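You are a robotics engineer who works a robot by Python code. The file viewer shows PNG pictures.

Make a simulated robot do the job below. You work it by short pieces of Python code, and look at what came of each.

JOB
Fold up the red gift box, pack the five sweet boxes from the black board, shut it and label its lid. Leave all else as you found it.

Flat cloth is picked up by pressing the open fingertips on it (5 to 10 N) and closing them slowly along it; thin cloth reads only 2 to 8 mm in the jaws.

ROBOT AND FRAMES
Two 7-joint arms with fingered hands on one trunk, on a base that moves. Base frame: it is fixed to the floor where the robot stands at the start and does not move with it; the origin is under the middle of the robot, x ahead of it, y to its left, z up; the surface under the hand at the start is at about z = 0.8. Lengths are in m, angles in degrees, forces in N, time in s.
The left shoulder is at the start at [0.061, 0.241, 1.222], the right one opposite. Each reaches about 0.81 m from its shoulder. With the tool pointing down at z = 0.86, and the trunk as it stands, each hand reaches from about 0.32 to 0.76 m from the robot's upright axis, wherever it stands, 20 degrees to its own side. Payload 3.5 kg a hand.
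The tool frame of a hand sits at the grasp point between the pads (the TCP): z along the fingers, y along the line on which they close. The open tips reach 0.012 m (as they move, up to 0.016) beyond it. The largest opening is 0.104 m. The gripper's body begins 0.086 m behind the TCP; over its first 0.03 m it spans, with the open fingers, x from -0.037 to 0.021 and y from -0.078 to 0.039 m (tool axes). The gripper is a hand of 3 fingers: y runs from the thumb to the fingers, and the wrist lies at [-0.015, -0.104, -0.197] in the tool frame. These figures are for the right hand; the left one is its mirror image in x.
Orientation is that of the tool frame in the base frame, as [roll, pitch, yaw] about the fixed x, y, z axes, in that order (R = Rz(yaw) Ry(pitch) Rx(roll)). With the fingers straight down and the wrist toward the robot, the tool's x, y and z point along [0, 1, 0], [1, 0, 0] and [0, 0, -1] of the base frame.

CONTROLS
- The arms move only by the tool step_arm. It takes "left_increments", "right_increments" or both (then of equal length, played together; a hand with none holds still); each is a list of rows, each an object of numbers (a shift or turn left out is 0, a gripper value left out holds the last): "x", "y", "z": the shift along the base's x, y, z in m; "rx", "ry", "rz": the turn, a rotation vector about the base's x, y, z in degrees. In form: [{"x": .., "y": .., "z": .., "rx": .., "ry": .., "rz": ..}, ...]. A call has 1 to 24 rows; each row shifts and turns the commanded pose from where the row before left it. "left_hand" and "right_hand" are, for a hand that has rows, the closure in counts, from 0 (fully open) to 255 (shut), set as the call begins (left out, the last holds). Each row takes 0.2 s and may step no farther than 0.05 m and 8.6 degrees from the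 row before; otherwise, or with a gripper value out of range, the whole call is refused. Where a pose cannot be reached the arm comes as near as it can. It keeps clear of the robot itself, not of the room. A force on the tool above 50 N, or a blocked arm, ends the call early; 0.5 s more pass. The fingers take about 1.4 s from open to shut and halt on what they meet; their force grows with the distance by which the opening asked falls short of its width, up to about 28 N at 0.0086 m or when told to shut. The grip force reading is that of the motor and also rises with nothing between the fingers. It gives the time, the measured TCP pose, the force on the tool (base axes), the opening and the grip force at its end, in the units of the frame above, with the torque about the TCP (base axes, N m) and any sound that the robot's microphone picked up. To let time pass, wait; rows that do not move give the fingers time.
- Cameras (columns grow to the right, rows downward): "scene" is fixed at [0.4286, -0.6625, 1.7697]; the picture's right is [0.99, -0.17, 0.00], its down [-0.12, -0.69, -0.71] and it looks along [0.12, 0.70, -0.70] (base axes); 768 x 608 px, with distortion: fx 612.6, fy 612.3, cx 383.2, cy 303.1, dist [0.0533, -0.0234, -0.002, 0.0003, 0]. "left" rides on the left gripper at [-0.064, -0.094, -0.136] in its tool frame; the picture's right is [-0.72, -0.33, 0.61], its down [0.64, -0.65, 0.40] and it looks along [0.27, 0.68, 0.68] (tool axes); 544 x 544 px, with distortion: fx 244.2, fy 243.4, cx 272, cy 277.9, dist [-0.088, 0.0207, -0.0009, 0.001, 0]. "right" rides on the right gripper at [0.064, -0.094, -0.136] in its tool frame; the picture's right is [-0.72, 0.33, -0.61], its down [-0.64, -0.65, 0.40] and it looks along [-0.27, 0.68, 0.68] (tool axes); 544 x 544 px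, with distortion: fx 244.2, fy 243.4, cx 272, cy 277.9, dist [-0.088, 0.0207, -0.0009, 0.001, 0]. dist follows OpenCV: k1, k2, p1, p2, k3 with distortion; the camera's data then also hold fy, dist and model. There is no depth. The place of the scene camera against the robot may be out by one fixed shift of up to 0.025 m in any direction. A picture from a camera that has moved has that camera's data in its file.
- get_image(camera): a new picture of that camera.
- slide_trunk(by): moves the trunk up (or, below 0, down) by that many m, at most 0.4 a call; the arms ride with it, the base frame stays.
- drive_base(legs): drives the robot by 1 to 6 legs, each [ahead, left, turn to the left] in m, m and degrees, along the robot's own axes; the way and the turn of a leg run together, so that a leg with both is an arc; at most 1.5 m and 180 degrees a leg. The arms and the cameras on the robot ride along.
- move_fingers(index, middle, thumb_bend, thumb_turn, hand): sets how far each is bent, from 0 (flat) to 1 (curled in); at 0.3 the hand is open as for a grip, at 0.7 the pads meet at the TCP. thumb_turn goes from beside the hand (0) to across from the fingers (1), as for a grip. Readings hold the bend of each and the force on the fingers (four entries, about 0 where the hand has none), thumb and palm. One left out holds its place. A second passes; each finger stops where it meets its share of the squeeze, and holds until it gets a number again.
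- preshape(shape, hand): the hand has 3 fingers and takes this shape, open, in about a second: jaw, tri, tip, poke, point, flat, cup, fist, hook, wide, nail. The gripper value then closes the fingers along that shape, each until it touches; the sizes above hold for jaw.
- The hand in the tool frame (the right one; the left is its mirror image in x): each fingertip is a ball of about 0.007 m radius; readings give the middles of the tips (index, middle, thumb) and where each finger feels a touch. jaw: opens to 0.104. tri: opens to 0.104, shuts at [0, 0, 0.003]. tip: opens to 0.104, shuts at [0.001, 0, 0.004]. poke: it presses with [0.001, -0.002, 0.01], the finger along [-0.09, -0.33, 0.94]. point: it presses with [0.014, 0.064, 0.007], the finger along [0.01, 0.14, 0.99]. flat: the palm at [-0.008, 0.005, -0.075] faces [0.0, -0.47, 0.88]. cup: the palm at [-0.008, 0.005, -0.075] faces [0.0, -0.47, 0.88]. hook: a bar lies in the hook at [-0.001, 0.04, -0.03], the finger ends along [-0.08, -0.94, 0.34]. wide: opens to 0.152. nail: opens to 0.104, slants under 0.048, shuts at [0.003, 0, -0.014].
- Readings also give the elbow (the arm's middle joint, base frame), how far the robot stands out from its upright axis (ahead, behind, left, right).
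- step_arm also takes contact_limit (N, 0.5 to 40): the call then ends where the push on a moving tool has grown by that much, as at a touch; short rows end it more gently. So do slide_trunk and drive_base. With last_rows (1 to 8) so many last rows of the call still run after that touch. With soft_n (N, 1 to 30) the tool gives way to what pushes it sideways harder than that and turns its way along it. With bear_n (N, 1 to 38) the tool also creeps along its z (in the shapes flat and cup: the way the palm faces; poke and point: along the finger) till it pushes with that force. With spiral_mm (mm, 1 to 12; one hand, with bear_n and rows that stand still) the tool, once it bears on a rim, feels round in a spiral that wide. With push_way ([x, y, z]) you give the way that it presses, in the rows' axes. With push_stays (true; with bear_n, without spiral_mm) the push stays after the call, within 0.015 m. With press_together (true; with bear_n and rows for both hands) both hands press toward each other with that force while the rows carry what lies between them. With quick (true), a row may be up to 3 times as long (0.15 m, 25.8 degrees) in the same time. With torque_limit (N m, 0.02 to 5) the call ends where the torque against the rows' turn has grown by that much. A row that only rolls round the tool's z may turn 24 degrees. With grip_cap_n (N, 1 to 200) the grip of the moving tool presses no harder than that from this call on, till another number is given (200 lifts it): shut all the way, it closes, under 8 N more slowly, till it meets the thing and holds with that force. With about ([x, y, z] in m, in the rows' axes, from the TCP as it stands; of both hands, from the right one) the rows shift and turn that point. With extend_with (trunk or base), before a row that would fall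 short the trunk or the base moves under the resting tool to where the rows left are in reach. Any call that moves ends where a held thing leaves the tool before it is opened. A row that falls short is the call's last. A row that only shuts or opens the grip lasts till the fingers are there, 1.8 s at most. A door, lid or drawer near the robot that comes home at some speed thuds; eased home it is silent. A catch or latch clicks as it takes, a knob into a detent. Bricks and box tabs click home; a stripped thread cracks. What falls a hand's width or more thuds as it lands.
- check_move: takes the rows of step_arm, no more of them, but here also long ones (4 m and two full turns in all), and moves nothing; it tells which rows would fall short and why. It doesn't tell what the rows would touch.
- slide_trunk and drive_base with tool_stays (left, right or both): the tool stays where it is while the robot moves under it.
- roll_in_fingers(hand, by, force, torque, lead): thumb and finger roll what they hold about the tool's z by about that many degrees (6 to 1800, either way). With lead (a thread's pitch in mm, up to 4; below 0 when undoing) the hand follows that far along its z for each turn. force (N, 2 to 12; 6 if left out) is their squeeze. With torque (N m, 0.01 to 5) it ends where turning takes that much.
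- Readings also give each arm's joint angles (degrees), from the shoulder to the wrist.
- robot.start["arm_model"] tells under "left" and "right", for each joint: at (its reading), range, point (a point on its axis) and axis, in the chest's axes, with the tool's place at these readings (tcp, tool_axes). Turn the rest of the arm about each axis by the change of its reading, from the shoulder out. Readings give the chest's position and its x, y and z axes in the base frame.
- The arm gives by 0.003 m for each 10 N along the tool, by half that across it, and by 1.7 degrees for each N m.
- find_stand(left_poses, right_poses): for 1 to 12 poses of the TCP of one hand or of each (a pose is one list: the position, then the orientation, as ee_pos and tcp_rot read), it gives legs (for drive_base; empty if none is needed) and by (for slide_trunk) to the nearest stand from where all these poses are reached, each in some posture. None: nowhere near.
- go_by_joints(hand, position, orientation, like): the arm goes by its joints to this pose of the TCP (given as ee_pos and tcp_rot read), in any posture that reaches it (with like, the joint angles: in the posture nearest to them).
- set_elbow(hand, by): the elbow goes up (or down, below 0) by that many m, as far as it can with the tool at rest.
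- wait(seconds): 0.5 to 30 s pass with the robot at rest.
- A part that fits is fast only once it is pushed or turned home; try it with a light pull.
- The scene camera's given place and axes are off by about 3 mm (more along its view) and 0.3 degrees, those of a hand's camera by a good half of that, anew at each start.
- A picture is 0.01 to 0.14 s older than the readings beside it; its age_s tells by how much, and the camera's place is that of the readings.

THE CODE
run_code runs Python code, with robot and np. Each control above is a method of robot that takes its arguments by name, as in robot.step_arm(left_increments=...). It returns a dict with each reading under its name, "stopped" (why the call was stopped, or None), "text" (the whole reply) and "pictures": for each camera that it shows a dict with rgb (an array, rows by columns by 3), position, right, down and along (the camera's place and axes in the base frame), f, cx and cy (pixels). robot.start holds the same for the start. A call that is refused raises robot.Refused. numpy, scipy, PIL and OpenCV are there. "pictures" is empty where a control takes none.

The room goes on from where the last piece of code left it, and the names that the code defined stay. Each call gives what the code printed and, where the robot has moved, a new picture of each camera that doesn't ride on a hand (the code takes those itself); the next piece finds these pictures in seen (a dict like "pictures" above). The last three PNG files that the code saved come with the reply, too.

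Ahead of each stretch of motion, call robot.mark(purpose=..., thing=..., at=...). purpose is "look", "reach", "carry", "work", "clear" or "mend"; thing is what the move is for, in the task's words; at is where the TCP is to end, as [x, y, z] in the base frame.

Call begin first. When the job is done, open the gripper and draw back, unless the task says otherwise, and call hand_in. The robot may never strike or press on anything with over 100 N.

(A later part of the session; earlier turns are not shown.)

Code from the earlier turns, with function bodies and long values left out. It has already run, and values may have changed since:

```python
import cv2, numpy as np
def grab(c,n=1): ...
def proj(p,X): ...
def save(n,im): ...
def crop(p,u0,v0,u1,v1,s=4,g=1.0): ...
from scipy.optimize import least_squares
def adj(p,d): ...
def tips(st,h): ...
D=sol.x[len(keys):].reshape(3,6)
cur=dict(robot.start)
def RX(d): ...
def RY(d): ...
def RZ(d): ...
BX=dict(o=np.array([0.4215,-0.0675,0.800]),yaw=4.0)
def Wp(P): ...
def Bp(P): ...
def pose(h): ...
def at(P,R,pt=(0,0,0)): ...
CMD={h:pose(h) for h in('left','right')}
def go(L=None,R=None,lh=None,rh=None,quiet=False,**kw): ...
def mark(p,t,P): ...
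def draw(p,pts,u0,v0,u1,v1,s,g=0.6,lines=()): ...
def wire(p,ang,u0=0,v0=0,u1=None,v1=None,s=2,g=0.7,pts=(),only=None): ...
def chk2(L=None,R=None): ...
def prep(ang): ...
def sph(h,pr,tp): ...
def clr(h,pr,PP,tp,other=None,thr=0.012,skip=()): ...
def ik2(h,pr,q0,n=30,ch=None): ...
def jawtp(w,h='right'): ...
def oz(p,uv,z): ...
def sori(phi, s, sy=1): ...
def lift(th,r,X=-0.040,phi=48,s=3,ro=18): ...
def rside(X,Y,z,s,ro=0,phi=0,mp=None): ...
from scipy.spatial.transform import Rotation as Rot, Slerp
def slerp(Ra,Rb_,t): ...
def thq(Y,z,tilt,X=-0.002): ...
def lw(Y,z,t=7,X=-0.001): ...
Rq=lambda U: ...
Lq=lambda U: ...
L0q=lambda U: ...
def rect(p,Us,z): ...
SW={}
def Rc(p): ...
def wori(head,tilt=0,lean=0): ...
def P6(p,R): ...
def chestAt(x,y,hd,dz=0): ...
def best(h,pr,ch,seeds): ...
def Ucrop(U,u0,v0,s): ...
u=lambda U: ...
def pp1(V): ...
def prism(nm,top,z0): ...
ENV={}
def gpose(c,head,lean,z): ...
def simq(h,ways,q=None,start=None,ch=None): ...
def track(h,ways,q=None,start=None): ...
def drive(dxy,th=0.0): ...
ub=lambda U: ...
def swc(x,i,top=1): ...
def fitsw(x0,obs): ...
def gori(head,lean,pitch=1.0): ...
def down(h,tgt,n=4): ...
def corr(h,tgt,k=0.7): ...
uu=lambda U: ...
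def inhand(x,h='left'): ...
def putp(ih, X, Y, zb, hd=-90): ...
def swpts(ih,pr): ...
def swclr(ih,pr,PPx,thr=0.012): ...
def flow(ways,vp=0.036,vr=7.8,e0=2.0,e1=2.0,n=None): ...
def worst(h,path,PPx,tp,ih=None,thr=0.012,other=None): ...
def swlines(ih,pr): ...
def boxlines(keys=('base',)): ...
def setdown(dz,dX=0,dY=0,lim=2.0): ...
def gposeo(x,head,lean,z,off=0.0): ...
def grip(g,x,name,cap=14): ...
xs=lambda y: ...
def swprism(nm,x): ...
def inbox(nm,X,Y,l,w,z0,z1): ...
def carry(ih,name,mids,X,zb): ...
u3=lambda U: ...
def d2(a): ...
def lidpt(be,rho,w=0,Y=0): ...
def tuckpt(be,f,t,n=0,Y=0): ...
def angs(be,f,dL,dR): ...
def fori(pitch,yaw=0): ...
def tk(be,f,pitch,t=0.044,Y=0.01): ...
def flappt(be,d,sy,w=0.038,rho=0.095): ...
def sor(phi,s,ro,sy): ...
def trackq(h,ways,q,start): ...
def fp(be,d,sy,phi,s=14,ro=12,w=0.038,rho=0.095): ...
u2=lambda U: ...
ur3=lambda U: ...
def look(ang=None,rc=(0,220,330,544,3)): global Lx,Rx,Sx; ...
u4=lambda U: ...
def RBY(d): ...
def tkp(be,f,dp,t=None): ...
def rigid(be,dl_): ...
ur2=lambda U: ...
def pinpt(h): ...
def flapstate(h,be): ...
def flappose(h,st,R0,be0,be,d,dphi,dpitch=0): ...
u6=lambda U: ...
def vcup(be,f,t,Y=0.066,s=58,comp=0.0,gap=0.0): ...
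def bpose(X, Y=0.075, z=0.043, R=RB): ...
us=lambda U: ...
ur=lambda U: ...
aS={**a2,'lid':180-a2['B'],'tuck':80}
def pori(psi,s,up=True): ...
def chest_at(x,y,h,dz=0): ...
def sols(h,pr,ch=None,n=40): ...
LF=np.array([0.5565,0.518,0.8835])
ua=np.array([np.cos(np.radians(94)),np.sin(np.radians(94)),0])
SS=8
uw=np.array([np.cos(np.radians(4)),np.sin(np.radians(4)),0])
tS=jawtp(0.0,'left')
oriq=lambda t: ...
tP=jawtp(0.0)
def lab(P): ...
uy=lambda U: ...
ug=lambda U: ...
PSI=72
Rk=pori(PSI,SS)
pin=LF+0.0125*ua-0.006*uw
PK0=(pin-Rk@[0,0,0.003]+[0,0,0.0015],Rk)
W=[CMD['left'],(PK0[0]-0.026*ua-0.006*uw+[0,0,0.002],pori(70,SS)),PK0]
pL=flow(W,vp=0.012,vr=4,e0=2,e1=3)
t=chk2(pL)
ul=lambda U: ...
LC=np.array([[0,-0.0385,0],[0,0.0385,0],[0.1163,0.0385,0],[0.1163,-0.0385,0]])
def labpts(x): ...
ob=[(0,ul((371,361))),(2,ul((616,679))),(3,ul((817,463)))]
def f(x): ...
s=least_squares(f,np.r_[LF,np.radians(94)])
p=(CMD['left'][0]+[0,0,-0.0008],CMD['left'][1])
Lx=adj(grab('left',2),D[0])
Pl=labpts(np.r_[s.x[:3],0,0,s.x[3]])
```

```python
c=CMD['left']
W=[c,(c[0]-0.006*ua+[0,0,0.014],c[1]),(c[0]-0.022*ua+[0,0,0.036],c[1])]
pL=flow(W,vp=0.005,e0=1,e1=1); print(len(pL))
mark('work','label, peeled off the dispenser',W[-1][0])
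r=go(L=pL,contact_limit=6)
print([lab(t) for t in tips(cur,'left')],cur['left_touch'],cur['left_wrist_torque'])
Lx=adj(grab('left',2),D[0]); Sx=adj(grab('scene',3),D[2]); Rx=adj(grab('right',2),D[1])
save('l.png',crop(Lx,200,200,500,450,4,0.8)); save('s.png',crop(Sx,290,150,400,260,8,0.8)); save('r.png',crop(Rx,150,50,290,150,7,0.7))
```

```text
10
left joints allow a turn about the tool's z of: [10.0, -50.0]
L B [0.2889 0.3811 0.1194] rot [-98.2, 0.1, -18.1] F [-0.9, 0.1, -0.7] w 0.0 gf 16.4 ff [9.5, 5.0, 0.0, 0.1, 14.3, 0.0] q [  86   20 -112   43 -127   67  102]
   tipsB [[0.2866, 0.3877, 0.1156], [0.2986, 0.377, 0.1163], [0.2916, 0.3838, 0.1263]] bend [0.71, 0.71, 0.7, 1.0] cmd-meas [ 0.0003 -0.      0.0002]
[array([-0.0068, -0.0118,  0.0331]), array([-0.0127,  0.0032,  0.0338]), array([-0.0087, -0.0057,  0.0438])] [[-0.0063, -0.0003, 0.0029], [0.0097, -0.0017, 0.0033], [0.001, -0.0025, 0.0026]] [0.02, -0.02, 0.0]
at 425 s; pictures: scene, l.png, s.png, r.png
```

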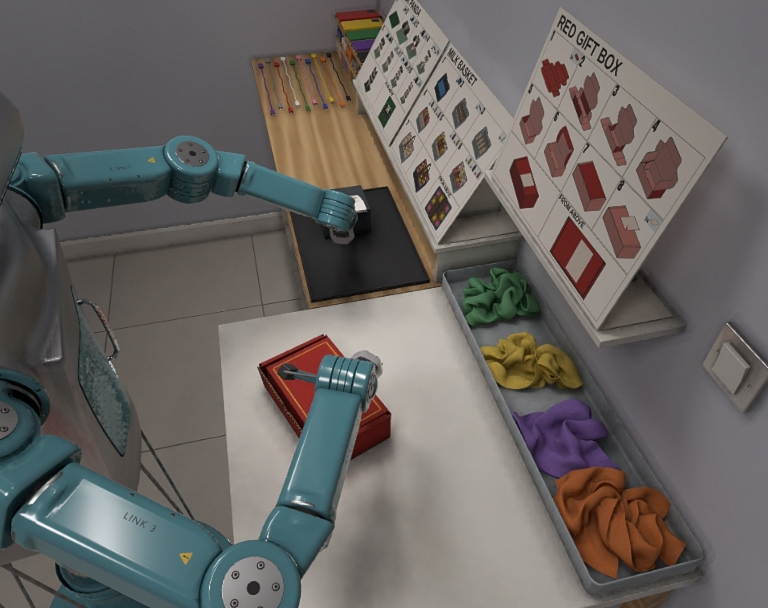

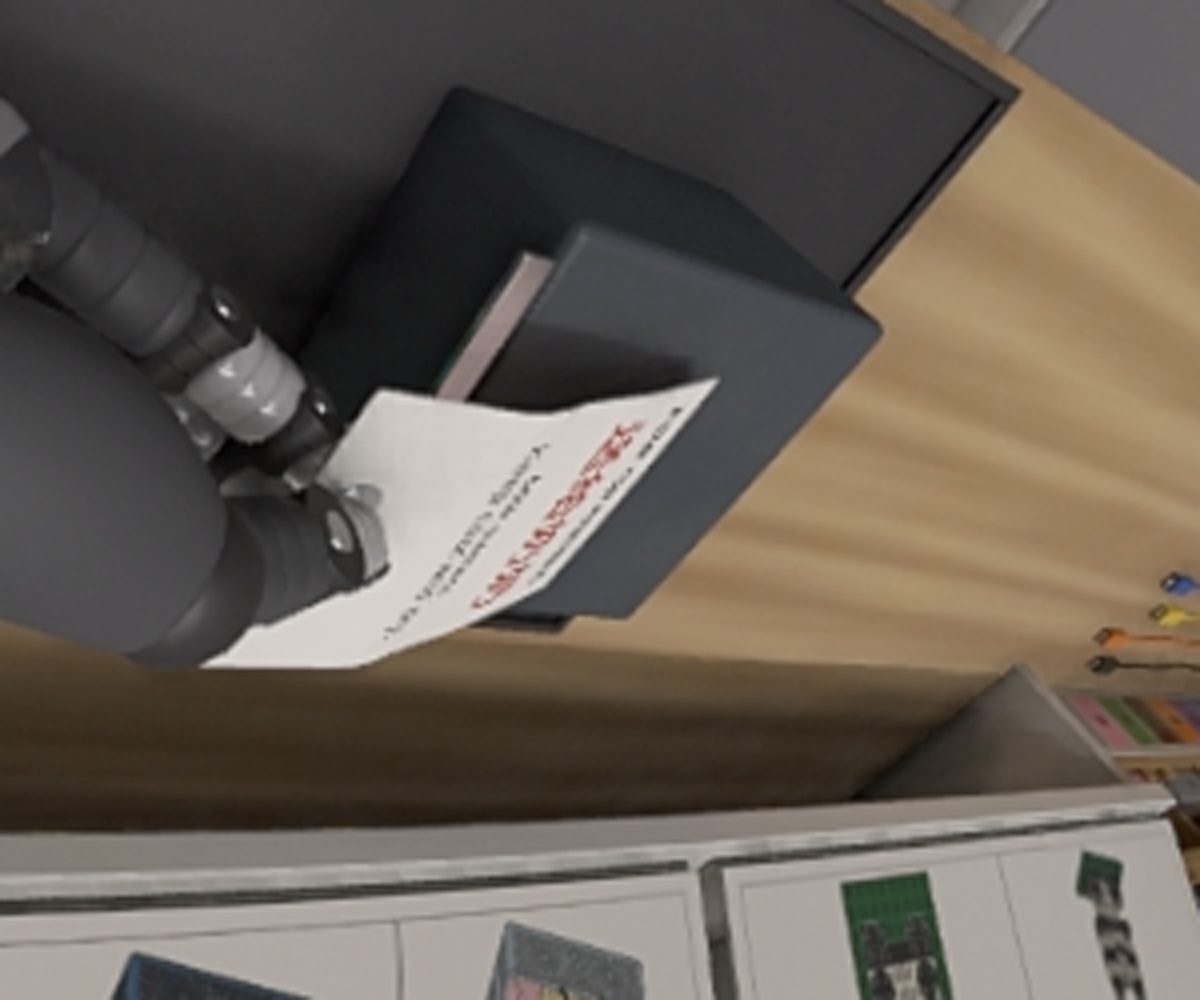

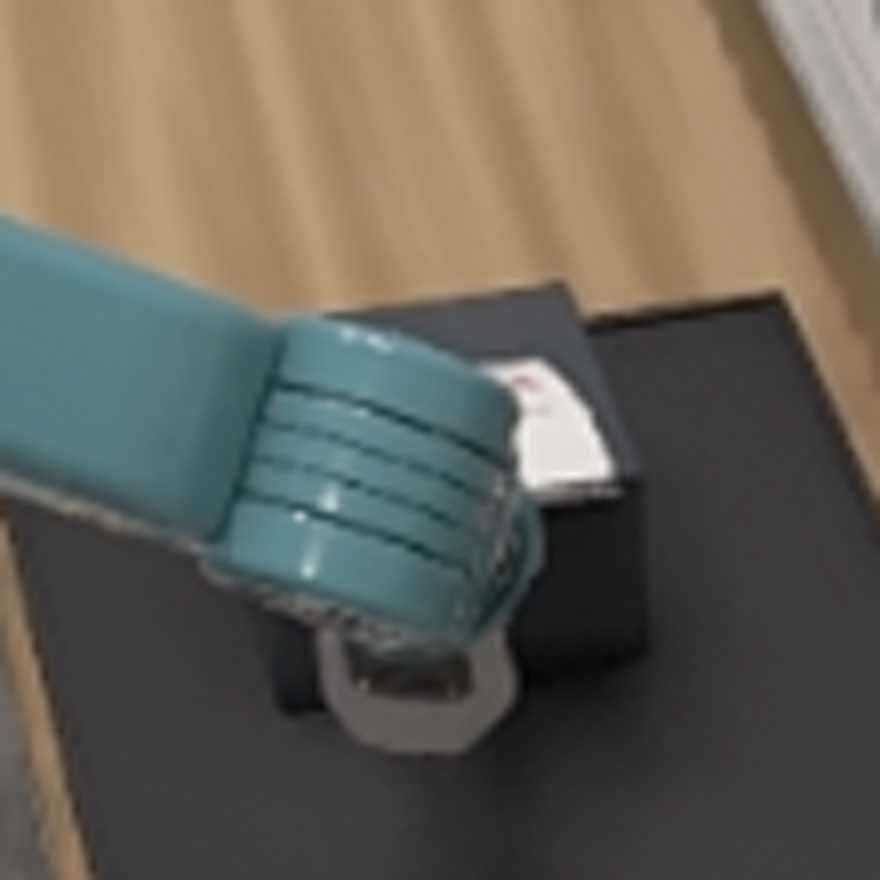

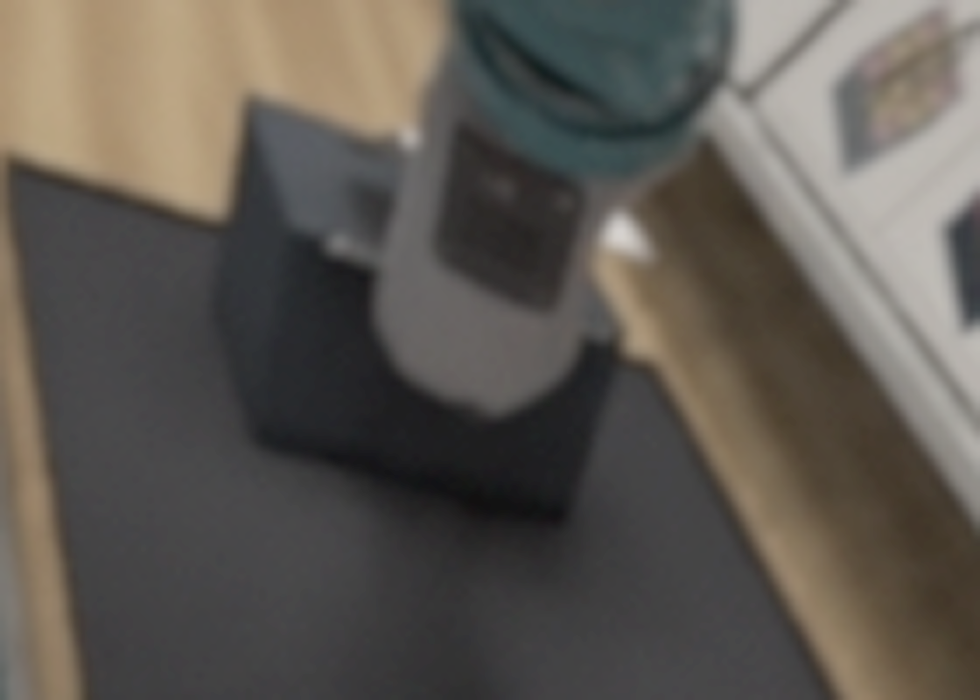

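```python
L6=adj(grab('left',6),D[0])
save('l.png',crop(L6,240,280,390,380,9,1.0))
```

```text
at 425 s; pictures: l.png
```

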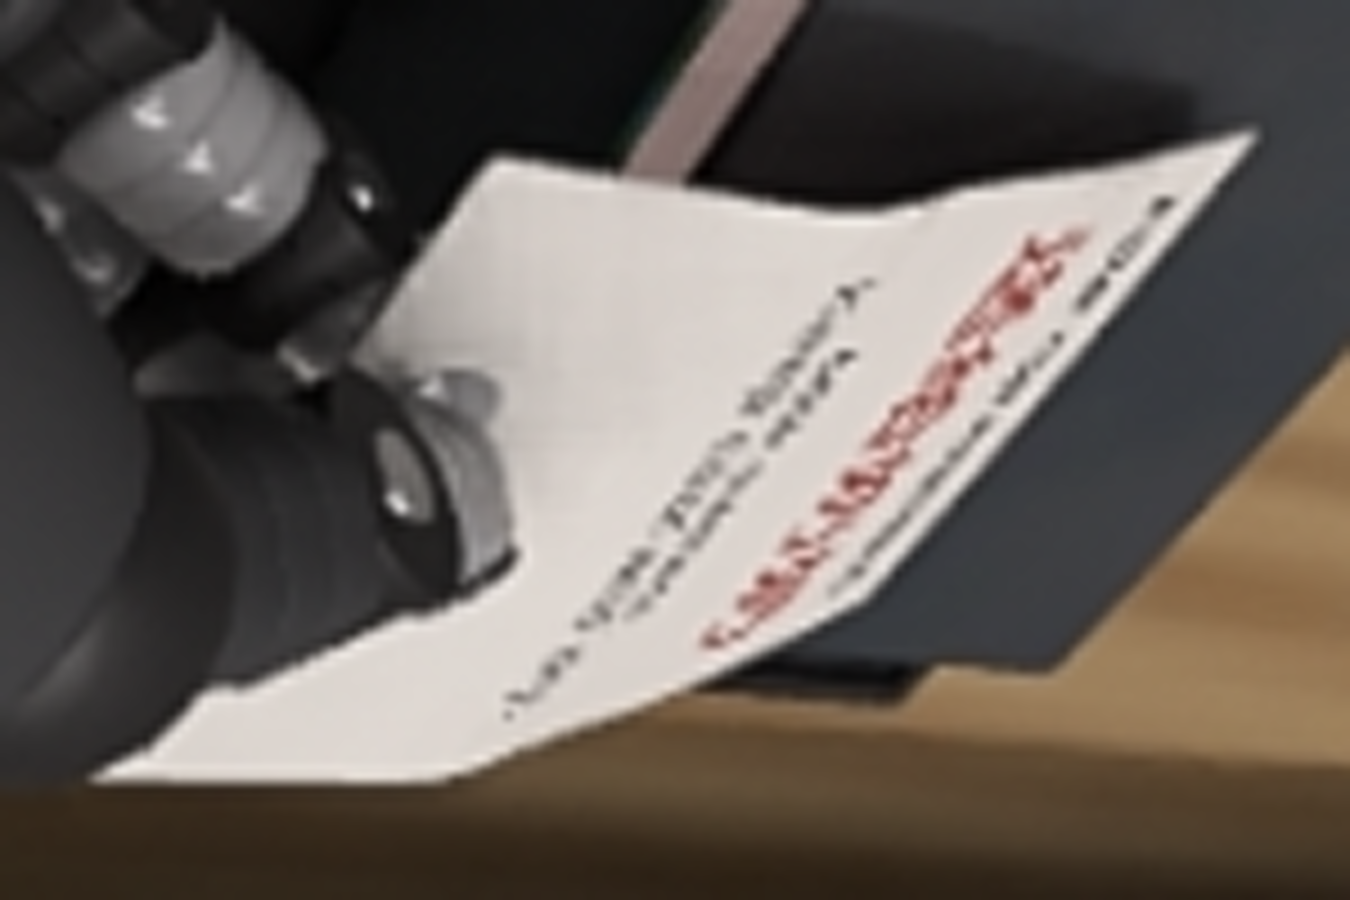

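```python
ul=lambda U:Ucrop(U,240,280,9)
def labch(x,l1=None):  # x: origin3, rotvec3, l1, bend1, bend2 ; returns 4x2 points (rows: free edge, kink1, kink2, far edge; cols: left,right)
    R=Rot.from_rotvec(x[3:6]).as_matrix(); l1=x[6]; l2=(0.1163-l1)/2; b1,b2=np.radians(x[7]),np.radians(x[7]+x[8])
    c=[np.zeros(3),np.array([l1,0,0])]; c.append(c[-1]+l2*np.array([np.cos(b1),0,-np.sin(b1)])); c.append(c[-1]+l2*np.array([np.cos(b2),0,-np.sin(b2)]))
    return np.array([[x[:3]+R@(k+[0,sy*0.0385,0]) for sy in (1,-1)] for k in c])
ob=[((0,0),ul((494,155))),((1,0),ul((855,214))),((3,0),ul((1259,128))),((0,1),ul((85,780))),((1,1),ul((446,781))),((3,1),ul((865,603)))]
def f(x):
    P=labch(x); return np.r_[np.concatenate([proj(L6,P[i])-uv for i,uv in ob]),x[8]*0.1]
x0_=np.r_[LF-0.022*ua+[0,0,0.04],0,0,np.radians(94),0.039,20,0]
sl=least_squares(f,x0_,x_scale=[.001]*3+[.01]*3+[.001,1,1]); print(sl.x.round(4),sl.fun.round(2))
P=labch(sl.x); print([[lab(p).tolist() for p in row] for row in P])
pm=pose('left'); LH=(P-pm[0])@pm[1]; print(LH.round(4))
print(Rot.from_rotvec(sl.x[3:6]).as_euler('xyz',degrees=True))
save('l.png',draw(L6,P.reshape(-1,3),240,280,390,380,9,1.0,[(P[i,j],P[i+1,j]) for i in range(3) for j in range(2)]+[(P[i,0],P[i,1]) for i in range(4)]))
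save('s.png',draw(Sx,P.reshape(-1,3),290,150,400,260,8,0.8,[(P[i,j],P[i+1,j]) for i in range(3) for j in range(2)]+[(P[i,0],P[i,1]) for i in range(4)]))
save('r.png',wire(Rx,aS,40,170,320,450,4,0.7,only=['lid','F','sL','sR','B']))
```

```text
[ 5.63000e-01  4.99900e-01  9.18700e-01 -5.25000e-02  5.70000e-02
  1.64530e+00  3.75000e-02  1.84159e+01 -1.00000e-04] [-0.74 -0.23  0.98 -0.16 -0.35  0.66  0.8   0.39 -1.01 -0.08  0.34 -0.55
 -0.  ]
[[[-0.0187, -0.0333, 0.0359], [-0.0183, 0.0437, 0.0354]], [[0.0187, -0.0335, 0.0333], [0.0191, 0.0435, 0.0329]], [[0.0551, -0.0337, 0.0183], [0.0555, 0.0433, 0.0179]], [[0.0916, -0.034, 0.0033], [0.092, 0.043, 0.0029]]]
[[[-0.0215  0.0033 -0.0154]
  [ 0.0496 -0.0006  0.0136]]

 [[-0.0358  0.001   0.0192]
  [ 0.0354 -0.0029  0.0482]]

 [[-0.0497  0.011   0.0546]
  [ 0.0215  0.0071  0.0837]]

 [[-0.0637  0.0211  0.0901]
  [ 0.0075  0.0172  0.1192]]]
[ 0.31115823  3.94418833 94.31906078]
at 425 s; pictures: l.png, s.png, r.png
```

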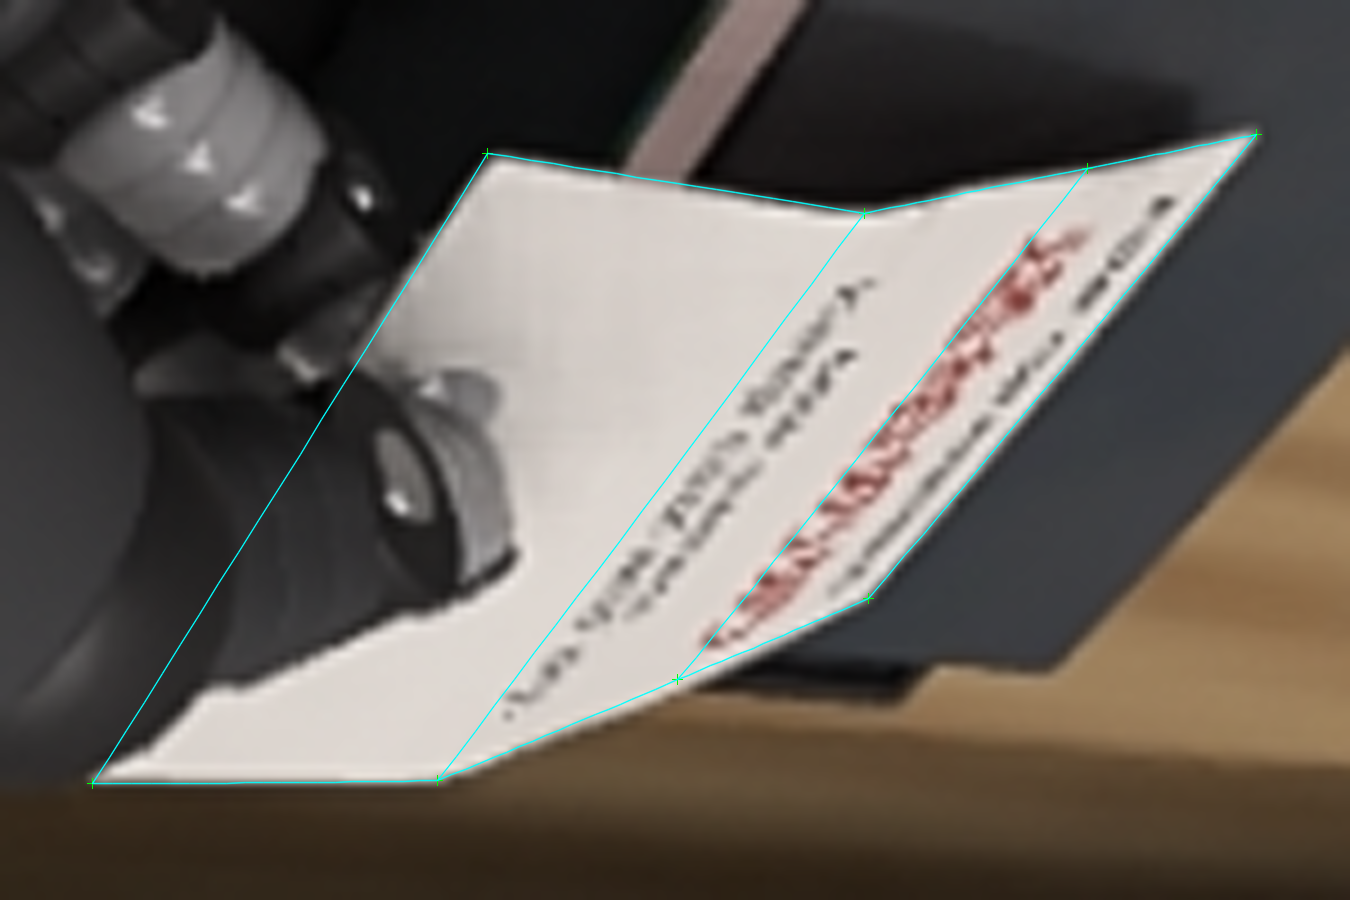

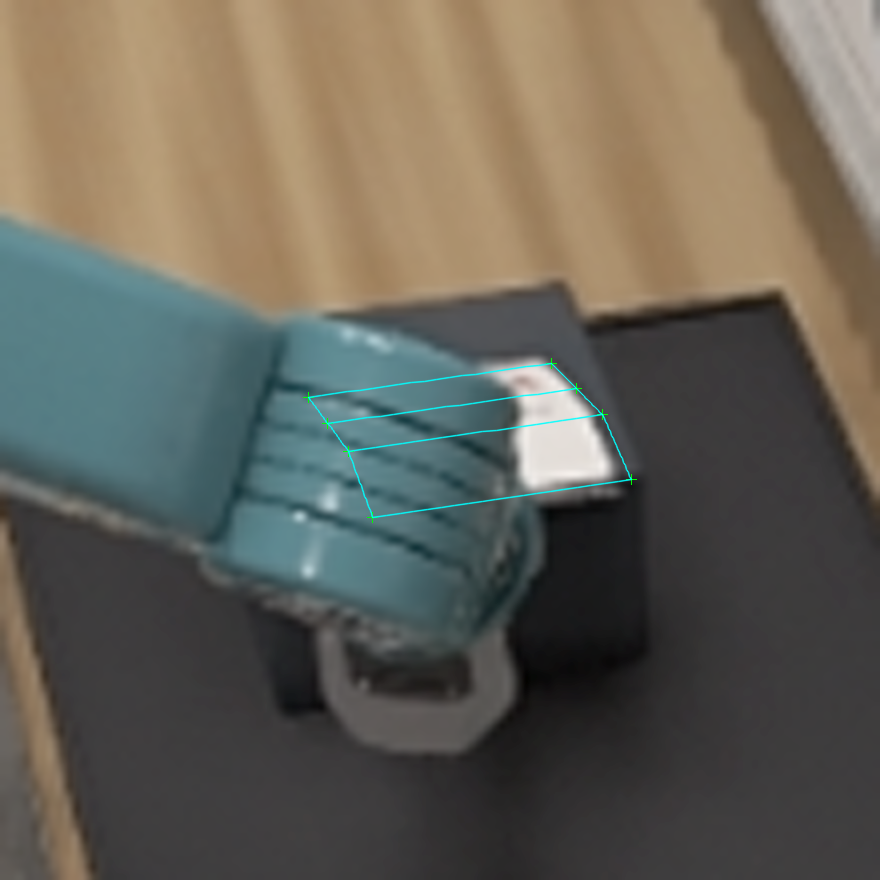

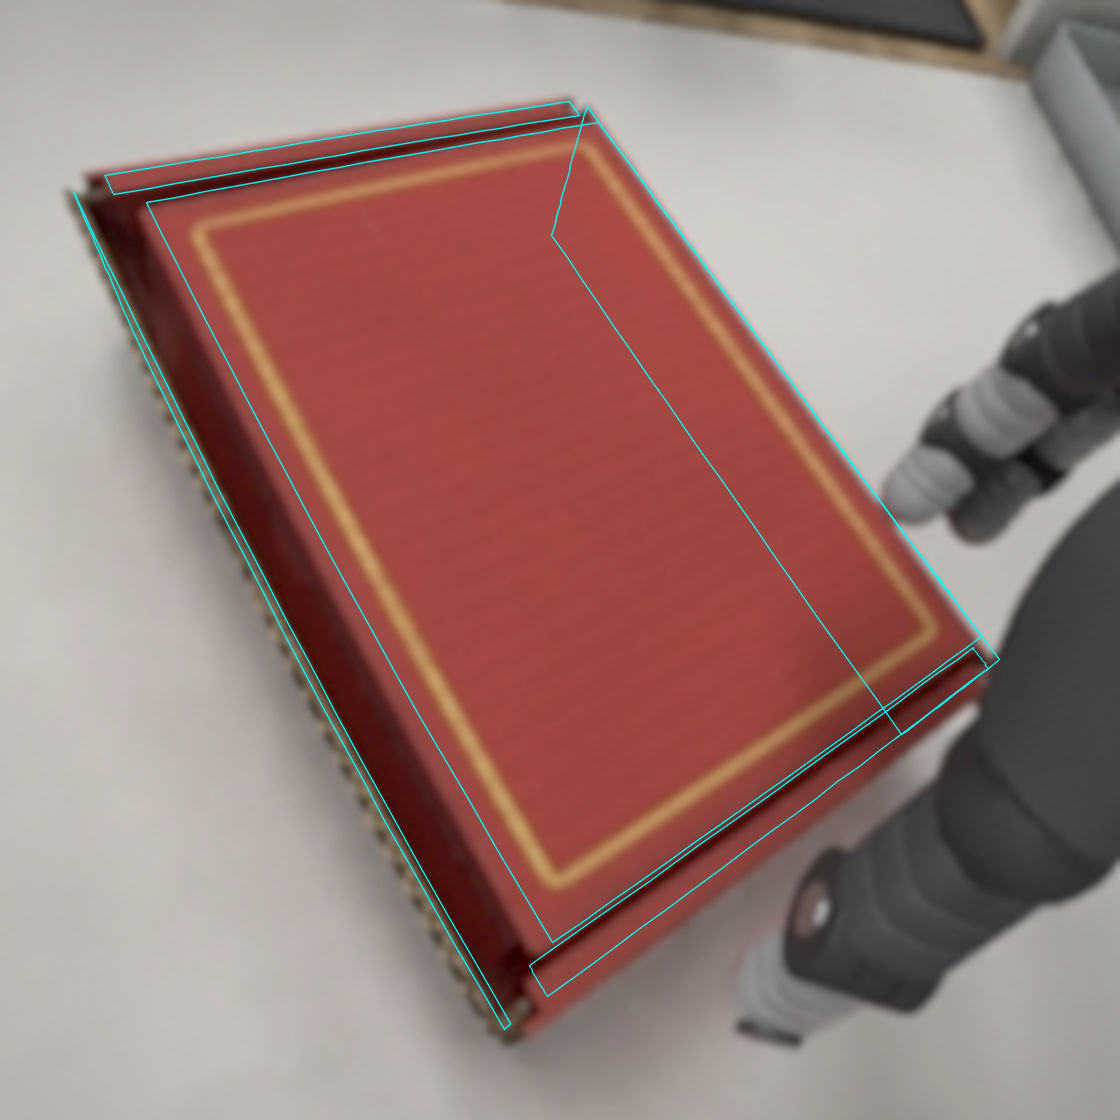

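```python
ur=lambda U:Ucrop(U,40,170,4)
for U in [(196,232),(583,146),(936,631),(556,884)]: print(Bp(oz(Rx,ur(U),0.8005+0.0657)).round(4))
Rth=pm[1].T@Rot.from_rotvec(sl.x[3:6]).as_matrix(); hT=LH[1].mean(0); LB=0.1163-0.0375
def lpose(th,hB,dyaw=0):
    Rt=RZ(BX['yaw']+dyaw)@RY(th); R=Rt@Rth.T
    return (Wp(hB)-R@hT,R)
print(RY(10)@[1,0,0])
ZL=0.0660; XF=0.0645; YL=-0.018
def lay(th,al,dz=0): return lpose(th,[XF-LB*np.cos(np.radians(al)),YL,ZL+dz+LB*np.sin(np.radians(al))])
tL=np.array(cur['left_fingertips']); PPs=prep(aS)
KL=[(18,34,0.012),(18,34,0),(26,24,0),(34,13,0),(42,4,0),(45,0.5,0)]
for k in KL:
    p=lay(*k); print(k,Bp(p[0]).round(3),clr('left',p,PPs,tL,None,0.012))
HV=lay(*KL[0]); c=CMD['left']
Rm1=(Rot.from_rotvec(Rot.from_matrix(HV[1]@c[1].T).as_rotvec()*0.25)*Rot.from_matrix(c[1])).as_matrix(); Rm2=(Rot.from_rotvec(Rot.from_matrix(HV[1]@c[1].T).as_rotvec()*0.7)*Rot.from_matrix(c[1])).as_matrix()
WL=[c,(np.array([0.53,0.42,0.955]),Rm1),(np.array([0.455,0.17,0.968]),Rm2),HV]
simq('left',WL[1:]+[lay(*k) for k in KL[1:]])
PE=lay(*KL[-1]); oth=sph('left',PE,tL)
for ph,s_ in [(-28,76),(-45,65),(-60,65),(-60,55),(-30,55),(-10,50),(-75,70)]:
    R_=sori(ph,s_,-1) if ph>-50 else RZ(BX['yaw'])@RX(90-s_)@RZ(-BX['yaw'])@sori(ph,90,-1)
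    p=at([0.028,YL-0.003,0.076],R_,[0,0,0.003]); o=clr('right',p,PPs,tP,oth,0.06)
    print(ph,s_,(RZ(-BX['yaw'])@R_[:,2]).round(2),{k:v for k,v in o.items() if 'HAND' in k},ik2('right',p,cur['right_joint angles'],60)[0].round(0))
```

```text
[-0.0532  0.0935  0.0657]
[0.063  0.0976 0.0657]
[ 0.0624 -0.099   0.0657]
[-0.0543 -0.0982  0.0657]
[ 0.98480775  0.         -0.17364818]
(18, 34, 0.012) [-0.03  -0.005  0.133] {}
(18, 34, 0) [-0.03  -0.005  0.121] {}
(26, 24, 0) [-0.035 -0.005  0.113] {}
(34, 13, 0) [-0.037 -0.005  0.103] {}
(42, 4, 0) [-0.036 -0.005  0.094] {}
(45, 0.5, 0) [-0.035 -0.005  0.09 ] {'idx-lid': 11}
[0.236 0.311 0.154] q [  95.   33. -113.   82. -131.   73.  107.] err 0.0001 elbowB [-0.06  0.42  0.41]
[0.065 0.114 0.167] q [  98.   23. -111.  116. -133.   82.  114.] err 0.0 elbowB [-0.04  0.37  0.42]
[-0.03  -0.005  0.133] q [  92.    7. -111.  116. -137.   76.  111.] err 0.0 elbowB [-0.05  0.29  0.39]
[-0.03  -0.005  0.121] q [  91.    7. -112.  115. -139.   76.  112.] err 0.0003 elbowB [-0.05  0.29  0.38]
[-0.035 -0.005  0.113] q [  91.    9. -109.  113. -130.   70.  107.] err 0.0 elbowB [-0.05  0.3   0.38]
[-0.037 -0.005  0.103] q [  90.   11. -107.  109. -121.   66.  101.] err 0.0 elbowB [-0.05  0.31  0.38]
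[-0.036 -0.005  0.094] q [  89.   13. -105.  105. -111.   62.   92.] err 0.0 elbowB [-0.05  0.32  0.38]
[-0.035 -0.005  0.09 ] q [  89.   13. -105.  102. -107.   61.   89.] err 0.0 elbowB [-0.05  0.32  0.38]
-28 76 [-0.11  0.21 -0.97] {'idx-HAND': 47, 'mid-HAND': 58, 'thbP-HAND': 29, 'thb-HAND': 29, 'cam-HAND': 17} [ 67.  32. -79.  95.  62. -48.  27.]
-45 65 [-0.3   0.3  -0.91] {'idx-HAND': 44, 'mid-HAND': 58, 'thbP-HAND': 42, 'thb-HAND': 39} [ 67.  27. -75.  75.  98. -53. -16.]
-60 65 [-0.    0.42 -0.91] {'idxP-HAND': 47, 'idx-HAND': 41, 'mid-HAND': 57, 'thbP-HAND': 43, 'thb-HAND': 41} [ 57.  33. -68.  80. 110. -43. -50.]
-60 55 [-0.    0.57 -0.82] {'idxP-HAND': 50, 'idx-HAND': 41, 'mid-HAND': 57, 'thbP-HAND': 45, 'thb-HAND': 42} [ 51.  31. -60.  74. 121. -47. -63.]
-30 55 [-0.29  0.5  -0.82] {'idx-HAND': 46, 'mid-HAND': 58, 'thbP-HAND': 39, 'thb-HAND': 36} [ 62.  31. -72.  79.  98. -46.  -2.]
-10 50 [-0.11  0.63 -0.77] {'idx-HAND': 49, 'mid-HAND': 57, 'thbP-HAND': 30, 'thb-HAND': 29, 'cam-HAND': 57} [ 56.  38. -72.  93.  74. -33.  36.]
-75 70 [-0.    0.34 -0.94] {'idxP-HAND': 39, 'idx-HAND': 38, 'mid-HAND': 56, 'thbP-HAND': 48, 'thb-HAND': 44, 'palm-HAND': 57} [ 61.  28. -68.  74. 112. -54. -64.]
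at 425 s; pictures: none, as the robot has not moved
```

```python
XF=0.063
RP=sori(-38,62,-1); RW2=at([0.025,-0.088,0.125],RP)
HV=lay(18,34,0.014)
WL=[c,(np.array([0.53,0.42,0.958]),Rm1),(np.array([0.455,0.17,0.968]),Rm2),HV]
pL=flow(WL,vp=0.032,vr=6,e0=3,e1=5); pR=flow([CMD['right'],RW2],n=10,e0=3,e1=3); print(len(pL))
PPa={**PPs,**{k:v for k,v in ENV.items() if k!='label'}}
print(worst('left',pL,PPa,tL,thr=0.025,other=sph('right',RW2,tP)))
print([round(float((p[0]+LH.reshape(-1,3)@p[1].T)[:,2].min()),3) for p in pL])
t=chk2(pL,pR); print(t)
if 'every row is in reach' in t and len(pL)<=24:
    mark('carry','label',HV[0])
    r=go(L=pL,R=pR,rh=255,grip_cap_n=16)
    Lx=adj(grab('left',4),D[0]); Sx=adj(grab('scene',2),D[2]); Rx=adj(grab('right',3),D[1])
    pm2=pose('left'); P=pm2[0]+LH@pm2[1].T
    TG=[Wp([x,y,ZL]) for x,y in [(XF-0.1163,YL+0.0385),(XF,YL+0.0385),(XF,YL-0.0385),(XF-0.1163,YL-0.0385)]]
    GF=[Wp([x,y,ZL]) for x,y in [(-0.0538,0.0965),(0.0627,0.0965),(0.0627,-0.0985),(-0.0538,-0.0985)]]
    ln=lambda Q:[(Q[i],Q[(i+1)%4]) for i in range(4)]
    save('l.png',draw(Lx,P.reshape(-1,3),150,100,500,450,3,0.8,ln(TG)+ln(GF))); save('r.png',draw(Rx,P.reshape(-1,3),30,130,330,460,3,0.8,ln(TG)+ln(GF)))
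```

```text
21
{}
[0.888, 0.894, 0.904, 0.914, 0.917, 0.917, 0.918, 0.918, 0.918, 0.918, 0.917, 0.916, 0.915, 0.913, 0.908, 0.901, 0.893, 0.886, 0.882, 0.879, 0.878]
every row is in reach
left fingertips at the last pose, as now bent (base frame): [[0.418, 0.027, 0.931], [0.418, 0.011, 0.933], [0.42, 0.022, 0.942]]
right fingertips at the last pose, as now bent (base frame): [[0.509, -0.001, 0.925], [0.525, -0.001, 0.919], [0.479, -0.087, 0.922]]
left joints allow a turn about the tool's z of: [90.0, -50.0] | right joints allow a turn about the tool's z of: [160.0, -50.0]
L B [-0.0323 -0.0053  0.1351] rot [-110.9, -5.4, -87.7] F [-0.8, 0.8, -1.6] w 0.0 gf 16.2 ff [8.8, 4.5, 0.0, 0.0, 13.3, 0.0] q [  93    7 -111  116 -136   76  112]
   tipsB [[-0.0279, -0.001, 0.1301], [-0.034, -0.0165, 0.1312], [-0.0273, -0.0069, 0.141]] bend [0.7, 0.71, 0.7, 1.0] cmd-meas [0.0007 0.0002 0.0001]
R B [ 0.0253 -0.0874  0.1244] rot [-179.6, -27.8, 151.8] F [0.2, 0.2, 0.1] w 0.0001 gf 16.6 ff [0.1, 0.0, 0.0, 0.0, 0.0, 0.0] q [ 67  38 -68  81 101 -58 -11]
   tipsB [[0.0262, -0.0817, 0.1218], [0.0314, -0.0927, 0.1168], [0.0217, -0.0917, 0.1218]] bend [0.7, 0.72, 0.71, 1.0] cmd-meas [-0.0001 -0.0007  0.0006]
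at 430 s; pictures: scene, l.png, r.png
```

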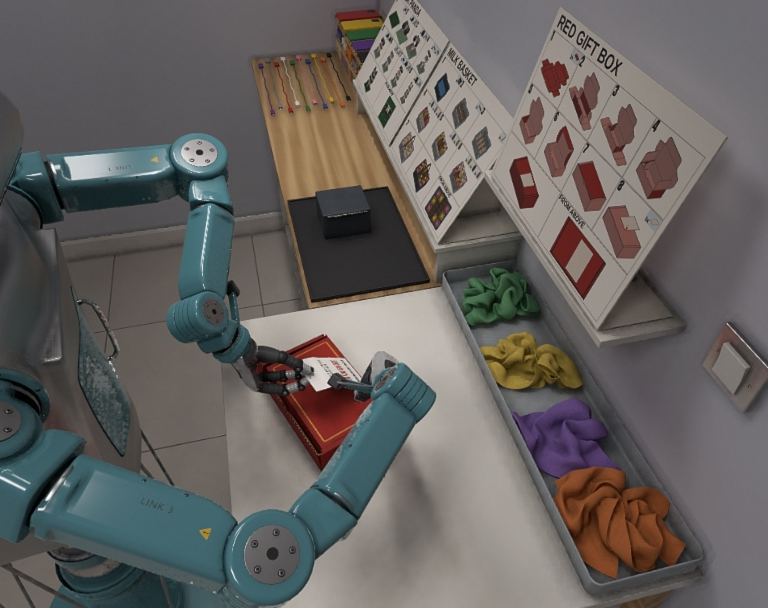

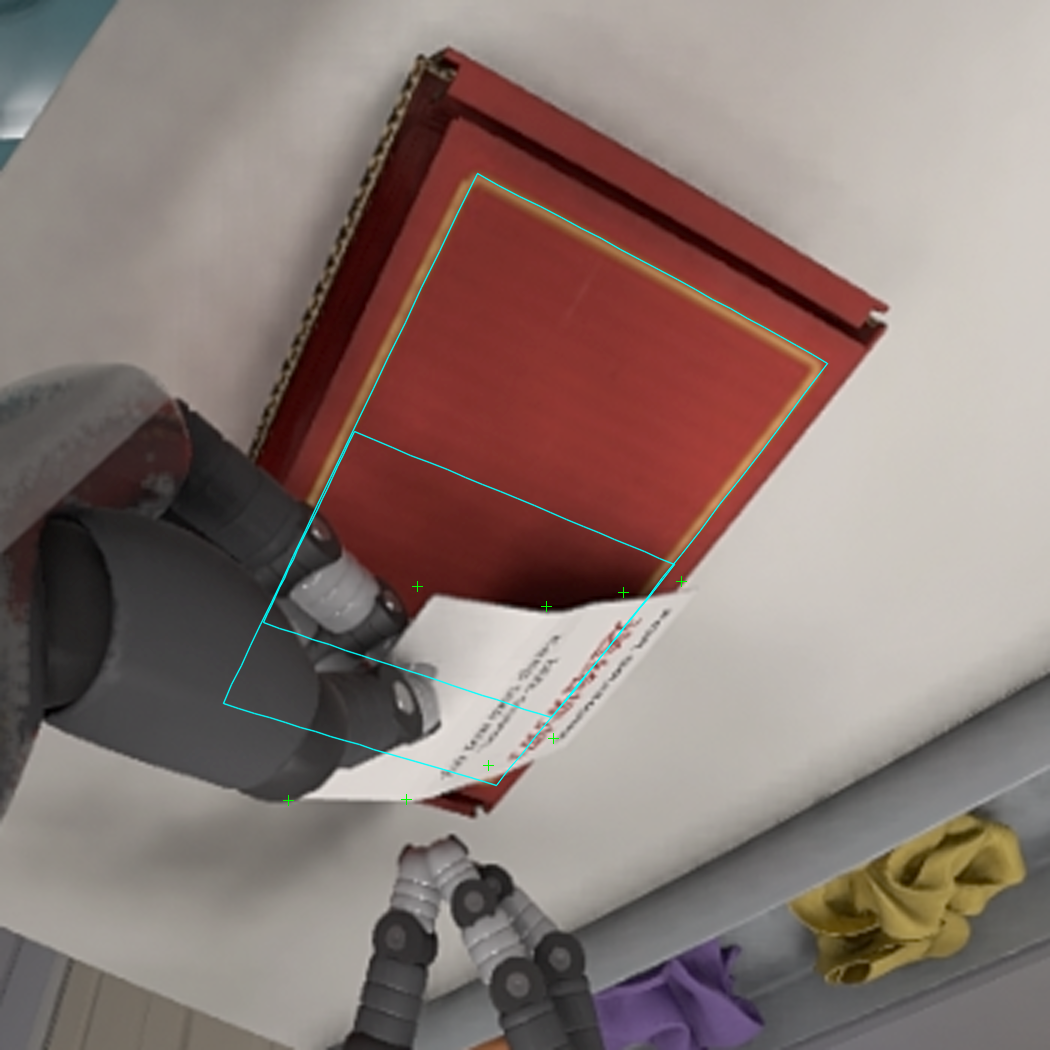

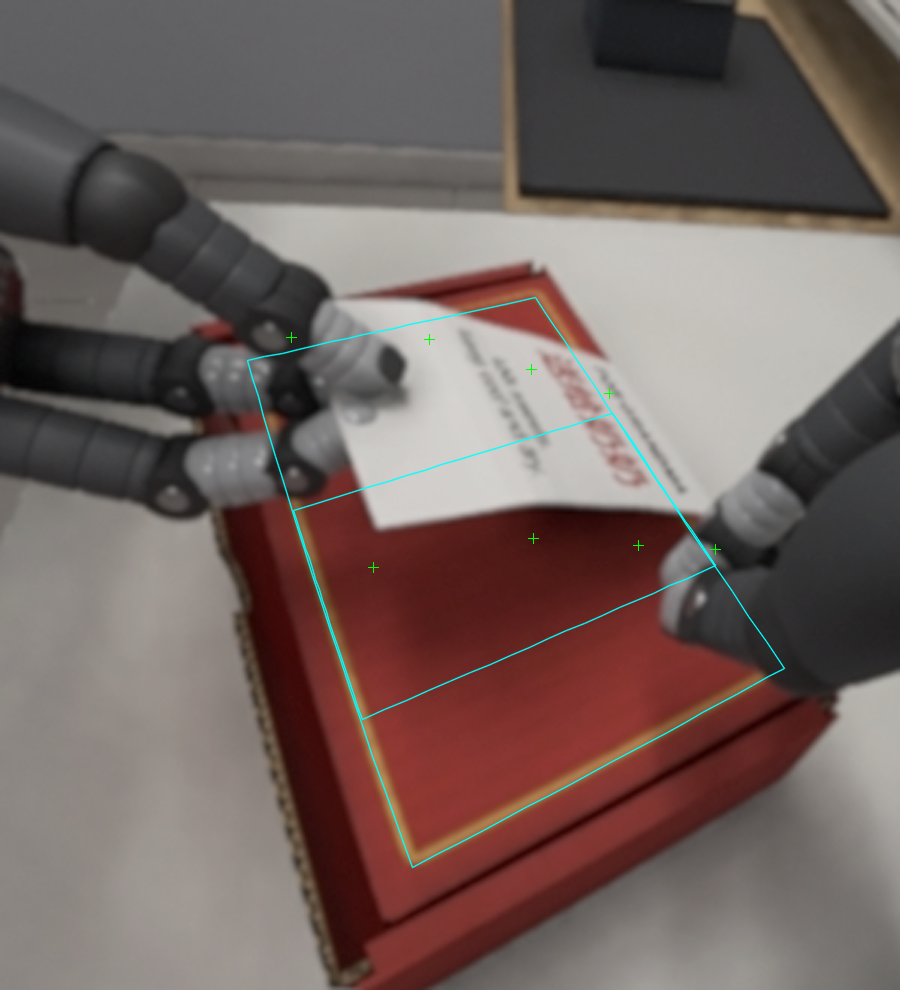

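```python
save('l.png',draw(Lx,tips(cur,'left'),240,280,390,380,9,1.0)); save('r.png',draw(Rx,tips(cur,'left'),110,210,290,320,7,1.0)); save('s.png',draw(Sx,P.reshape(-1,3),280,335,380,415,10,0.8,ln(TG)+ln(GF)))
print(cur['left_touch'],cur['left_fingertips'])
```

```text
[[-0.0054, -0.0009, 0.0026], [0.0112, -0.0014, 0.0041], [0.0002, -0.0013, 0.0028]] [[-0.0061, 0.0033, 0.0039], [0.0106, 0.0037, 0.0041], [0.0002, -0.0074, 0.0028]]
at 430 s; pictures: l.png, r.png, s.png
```

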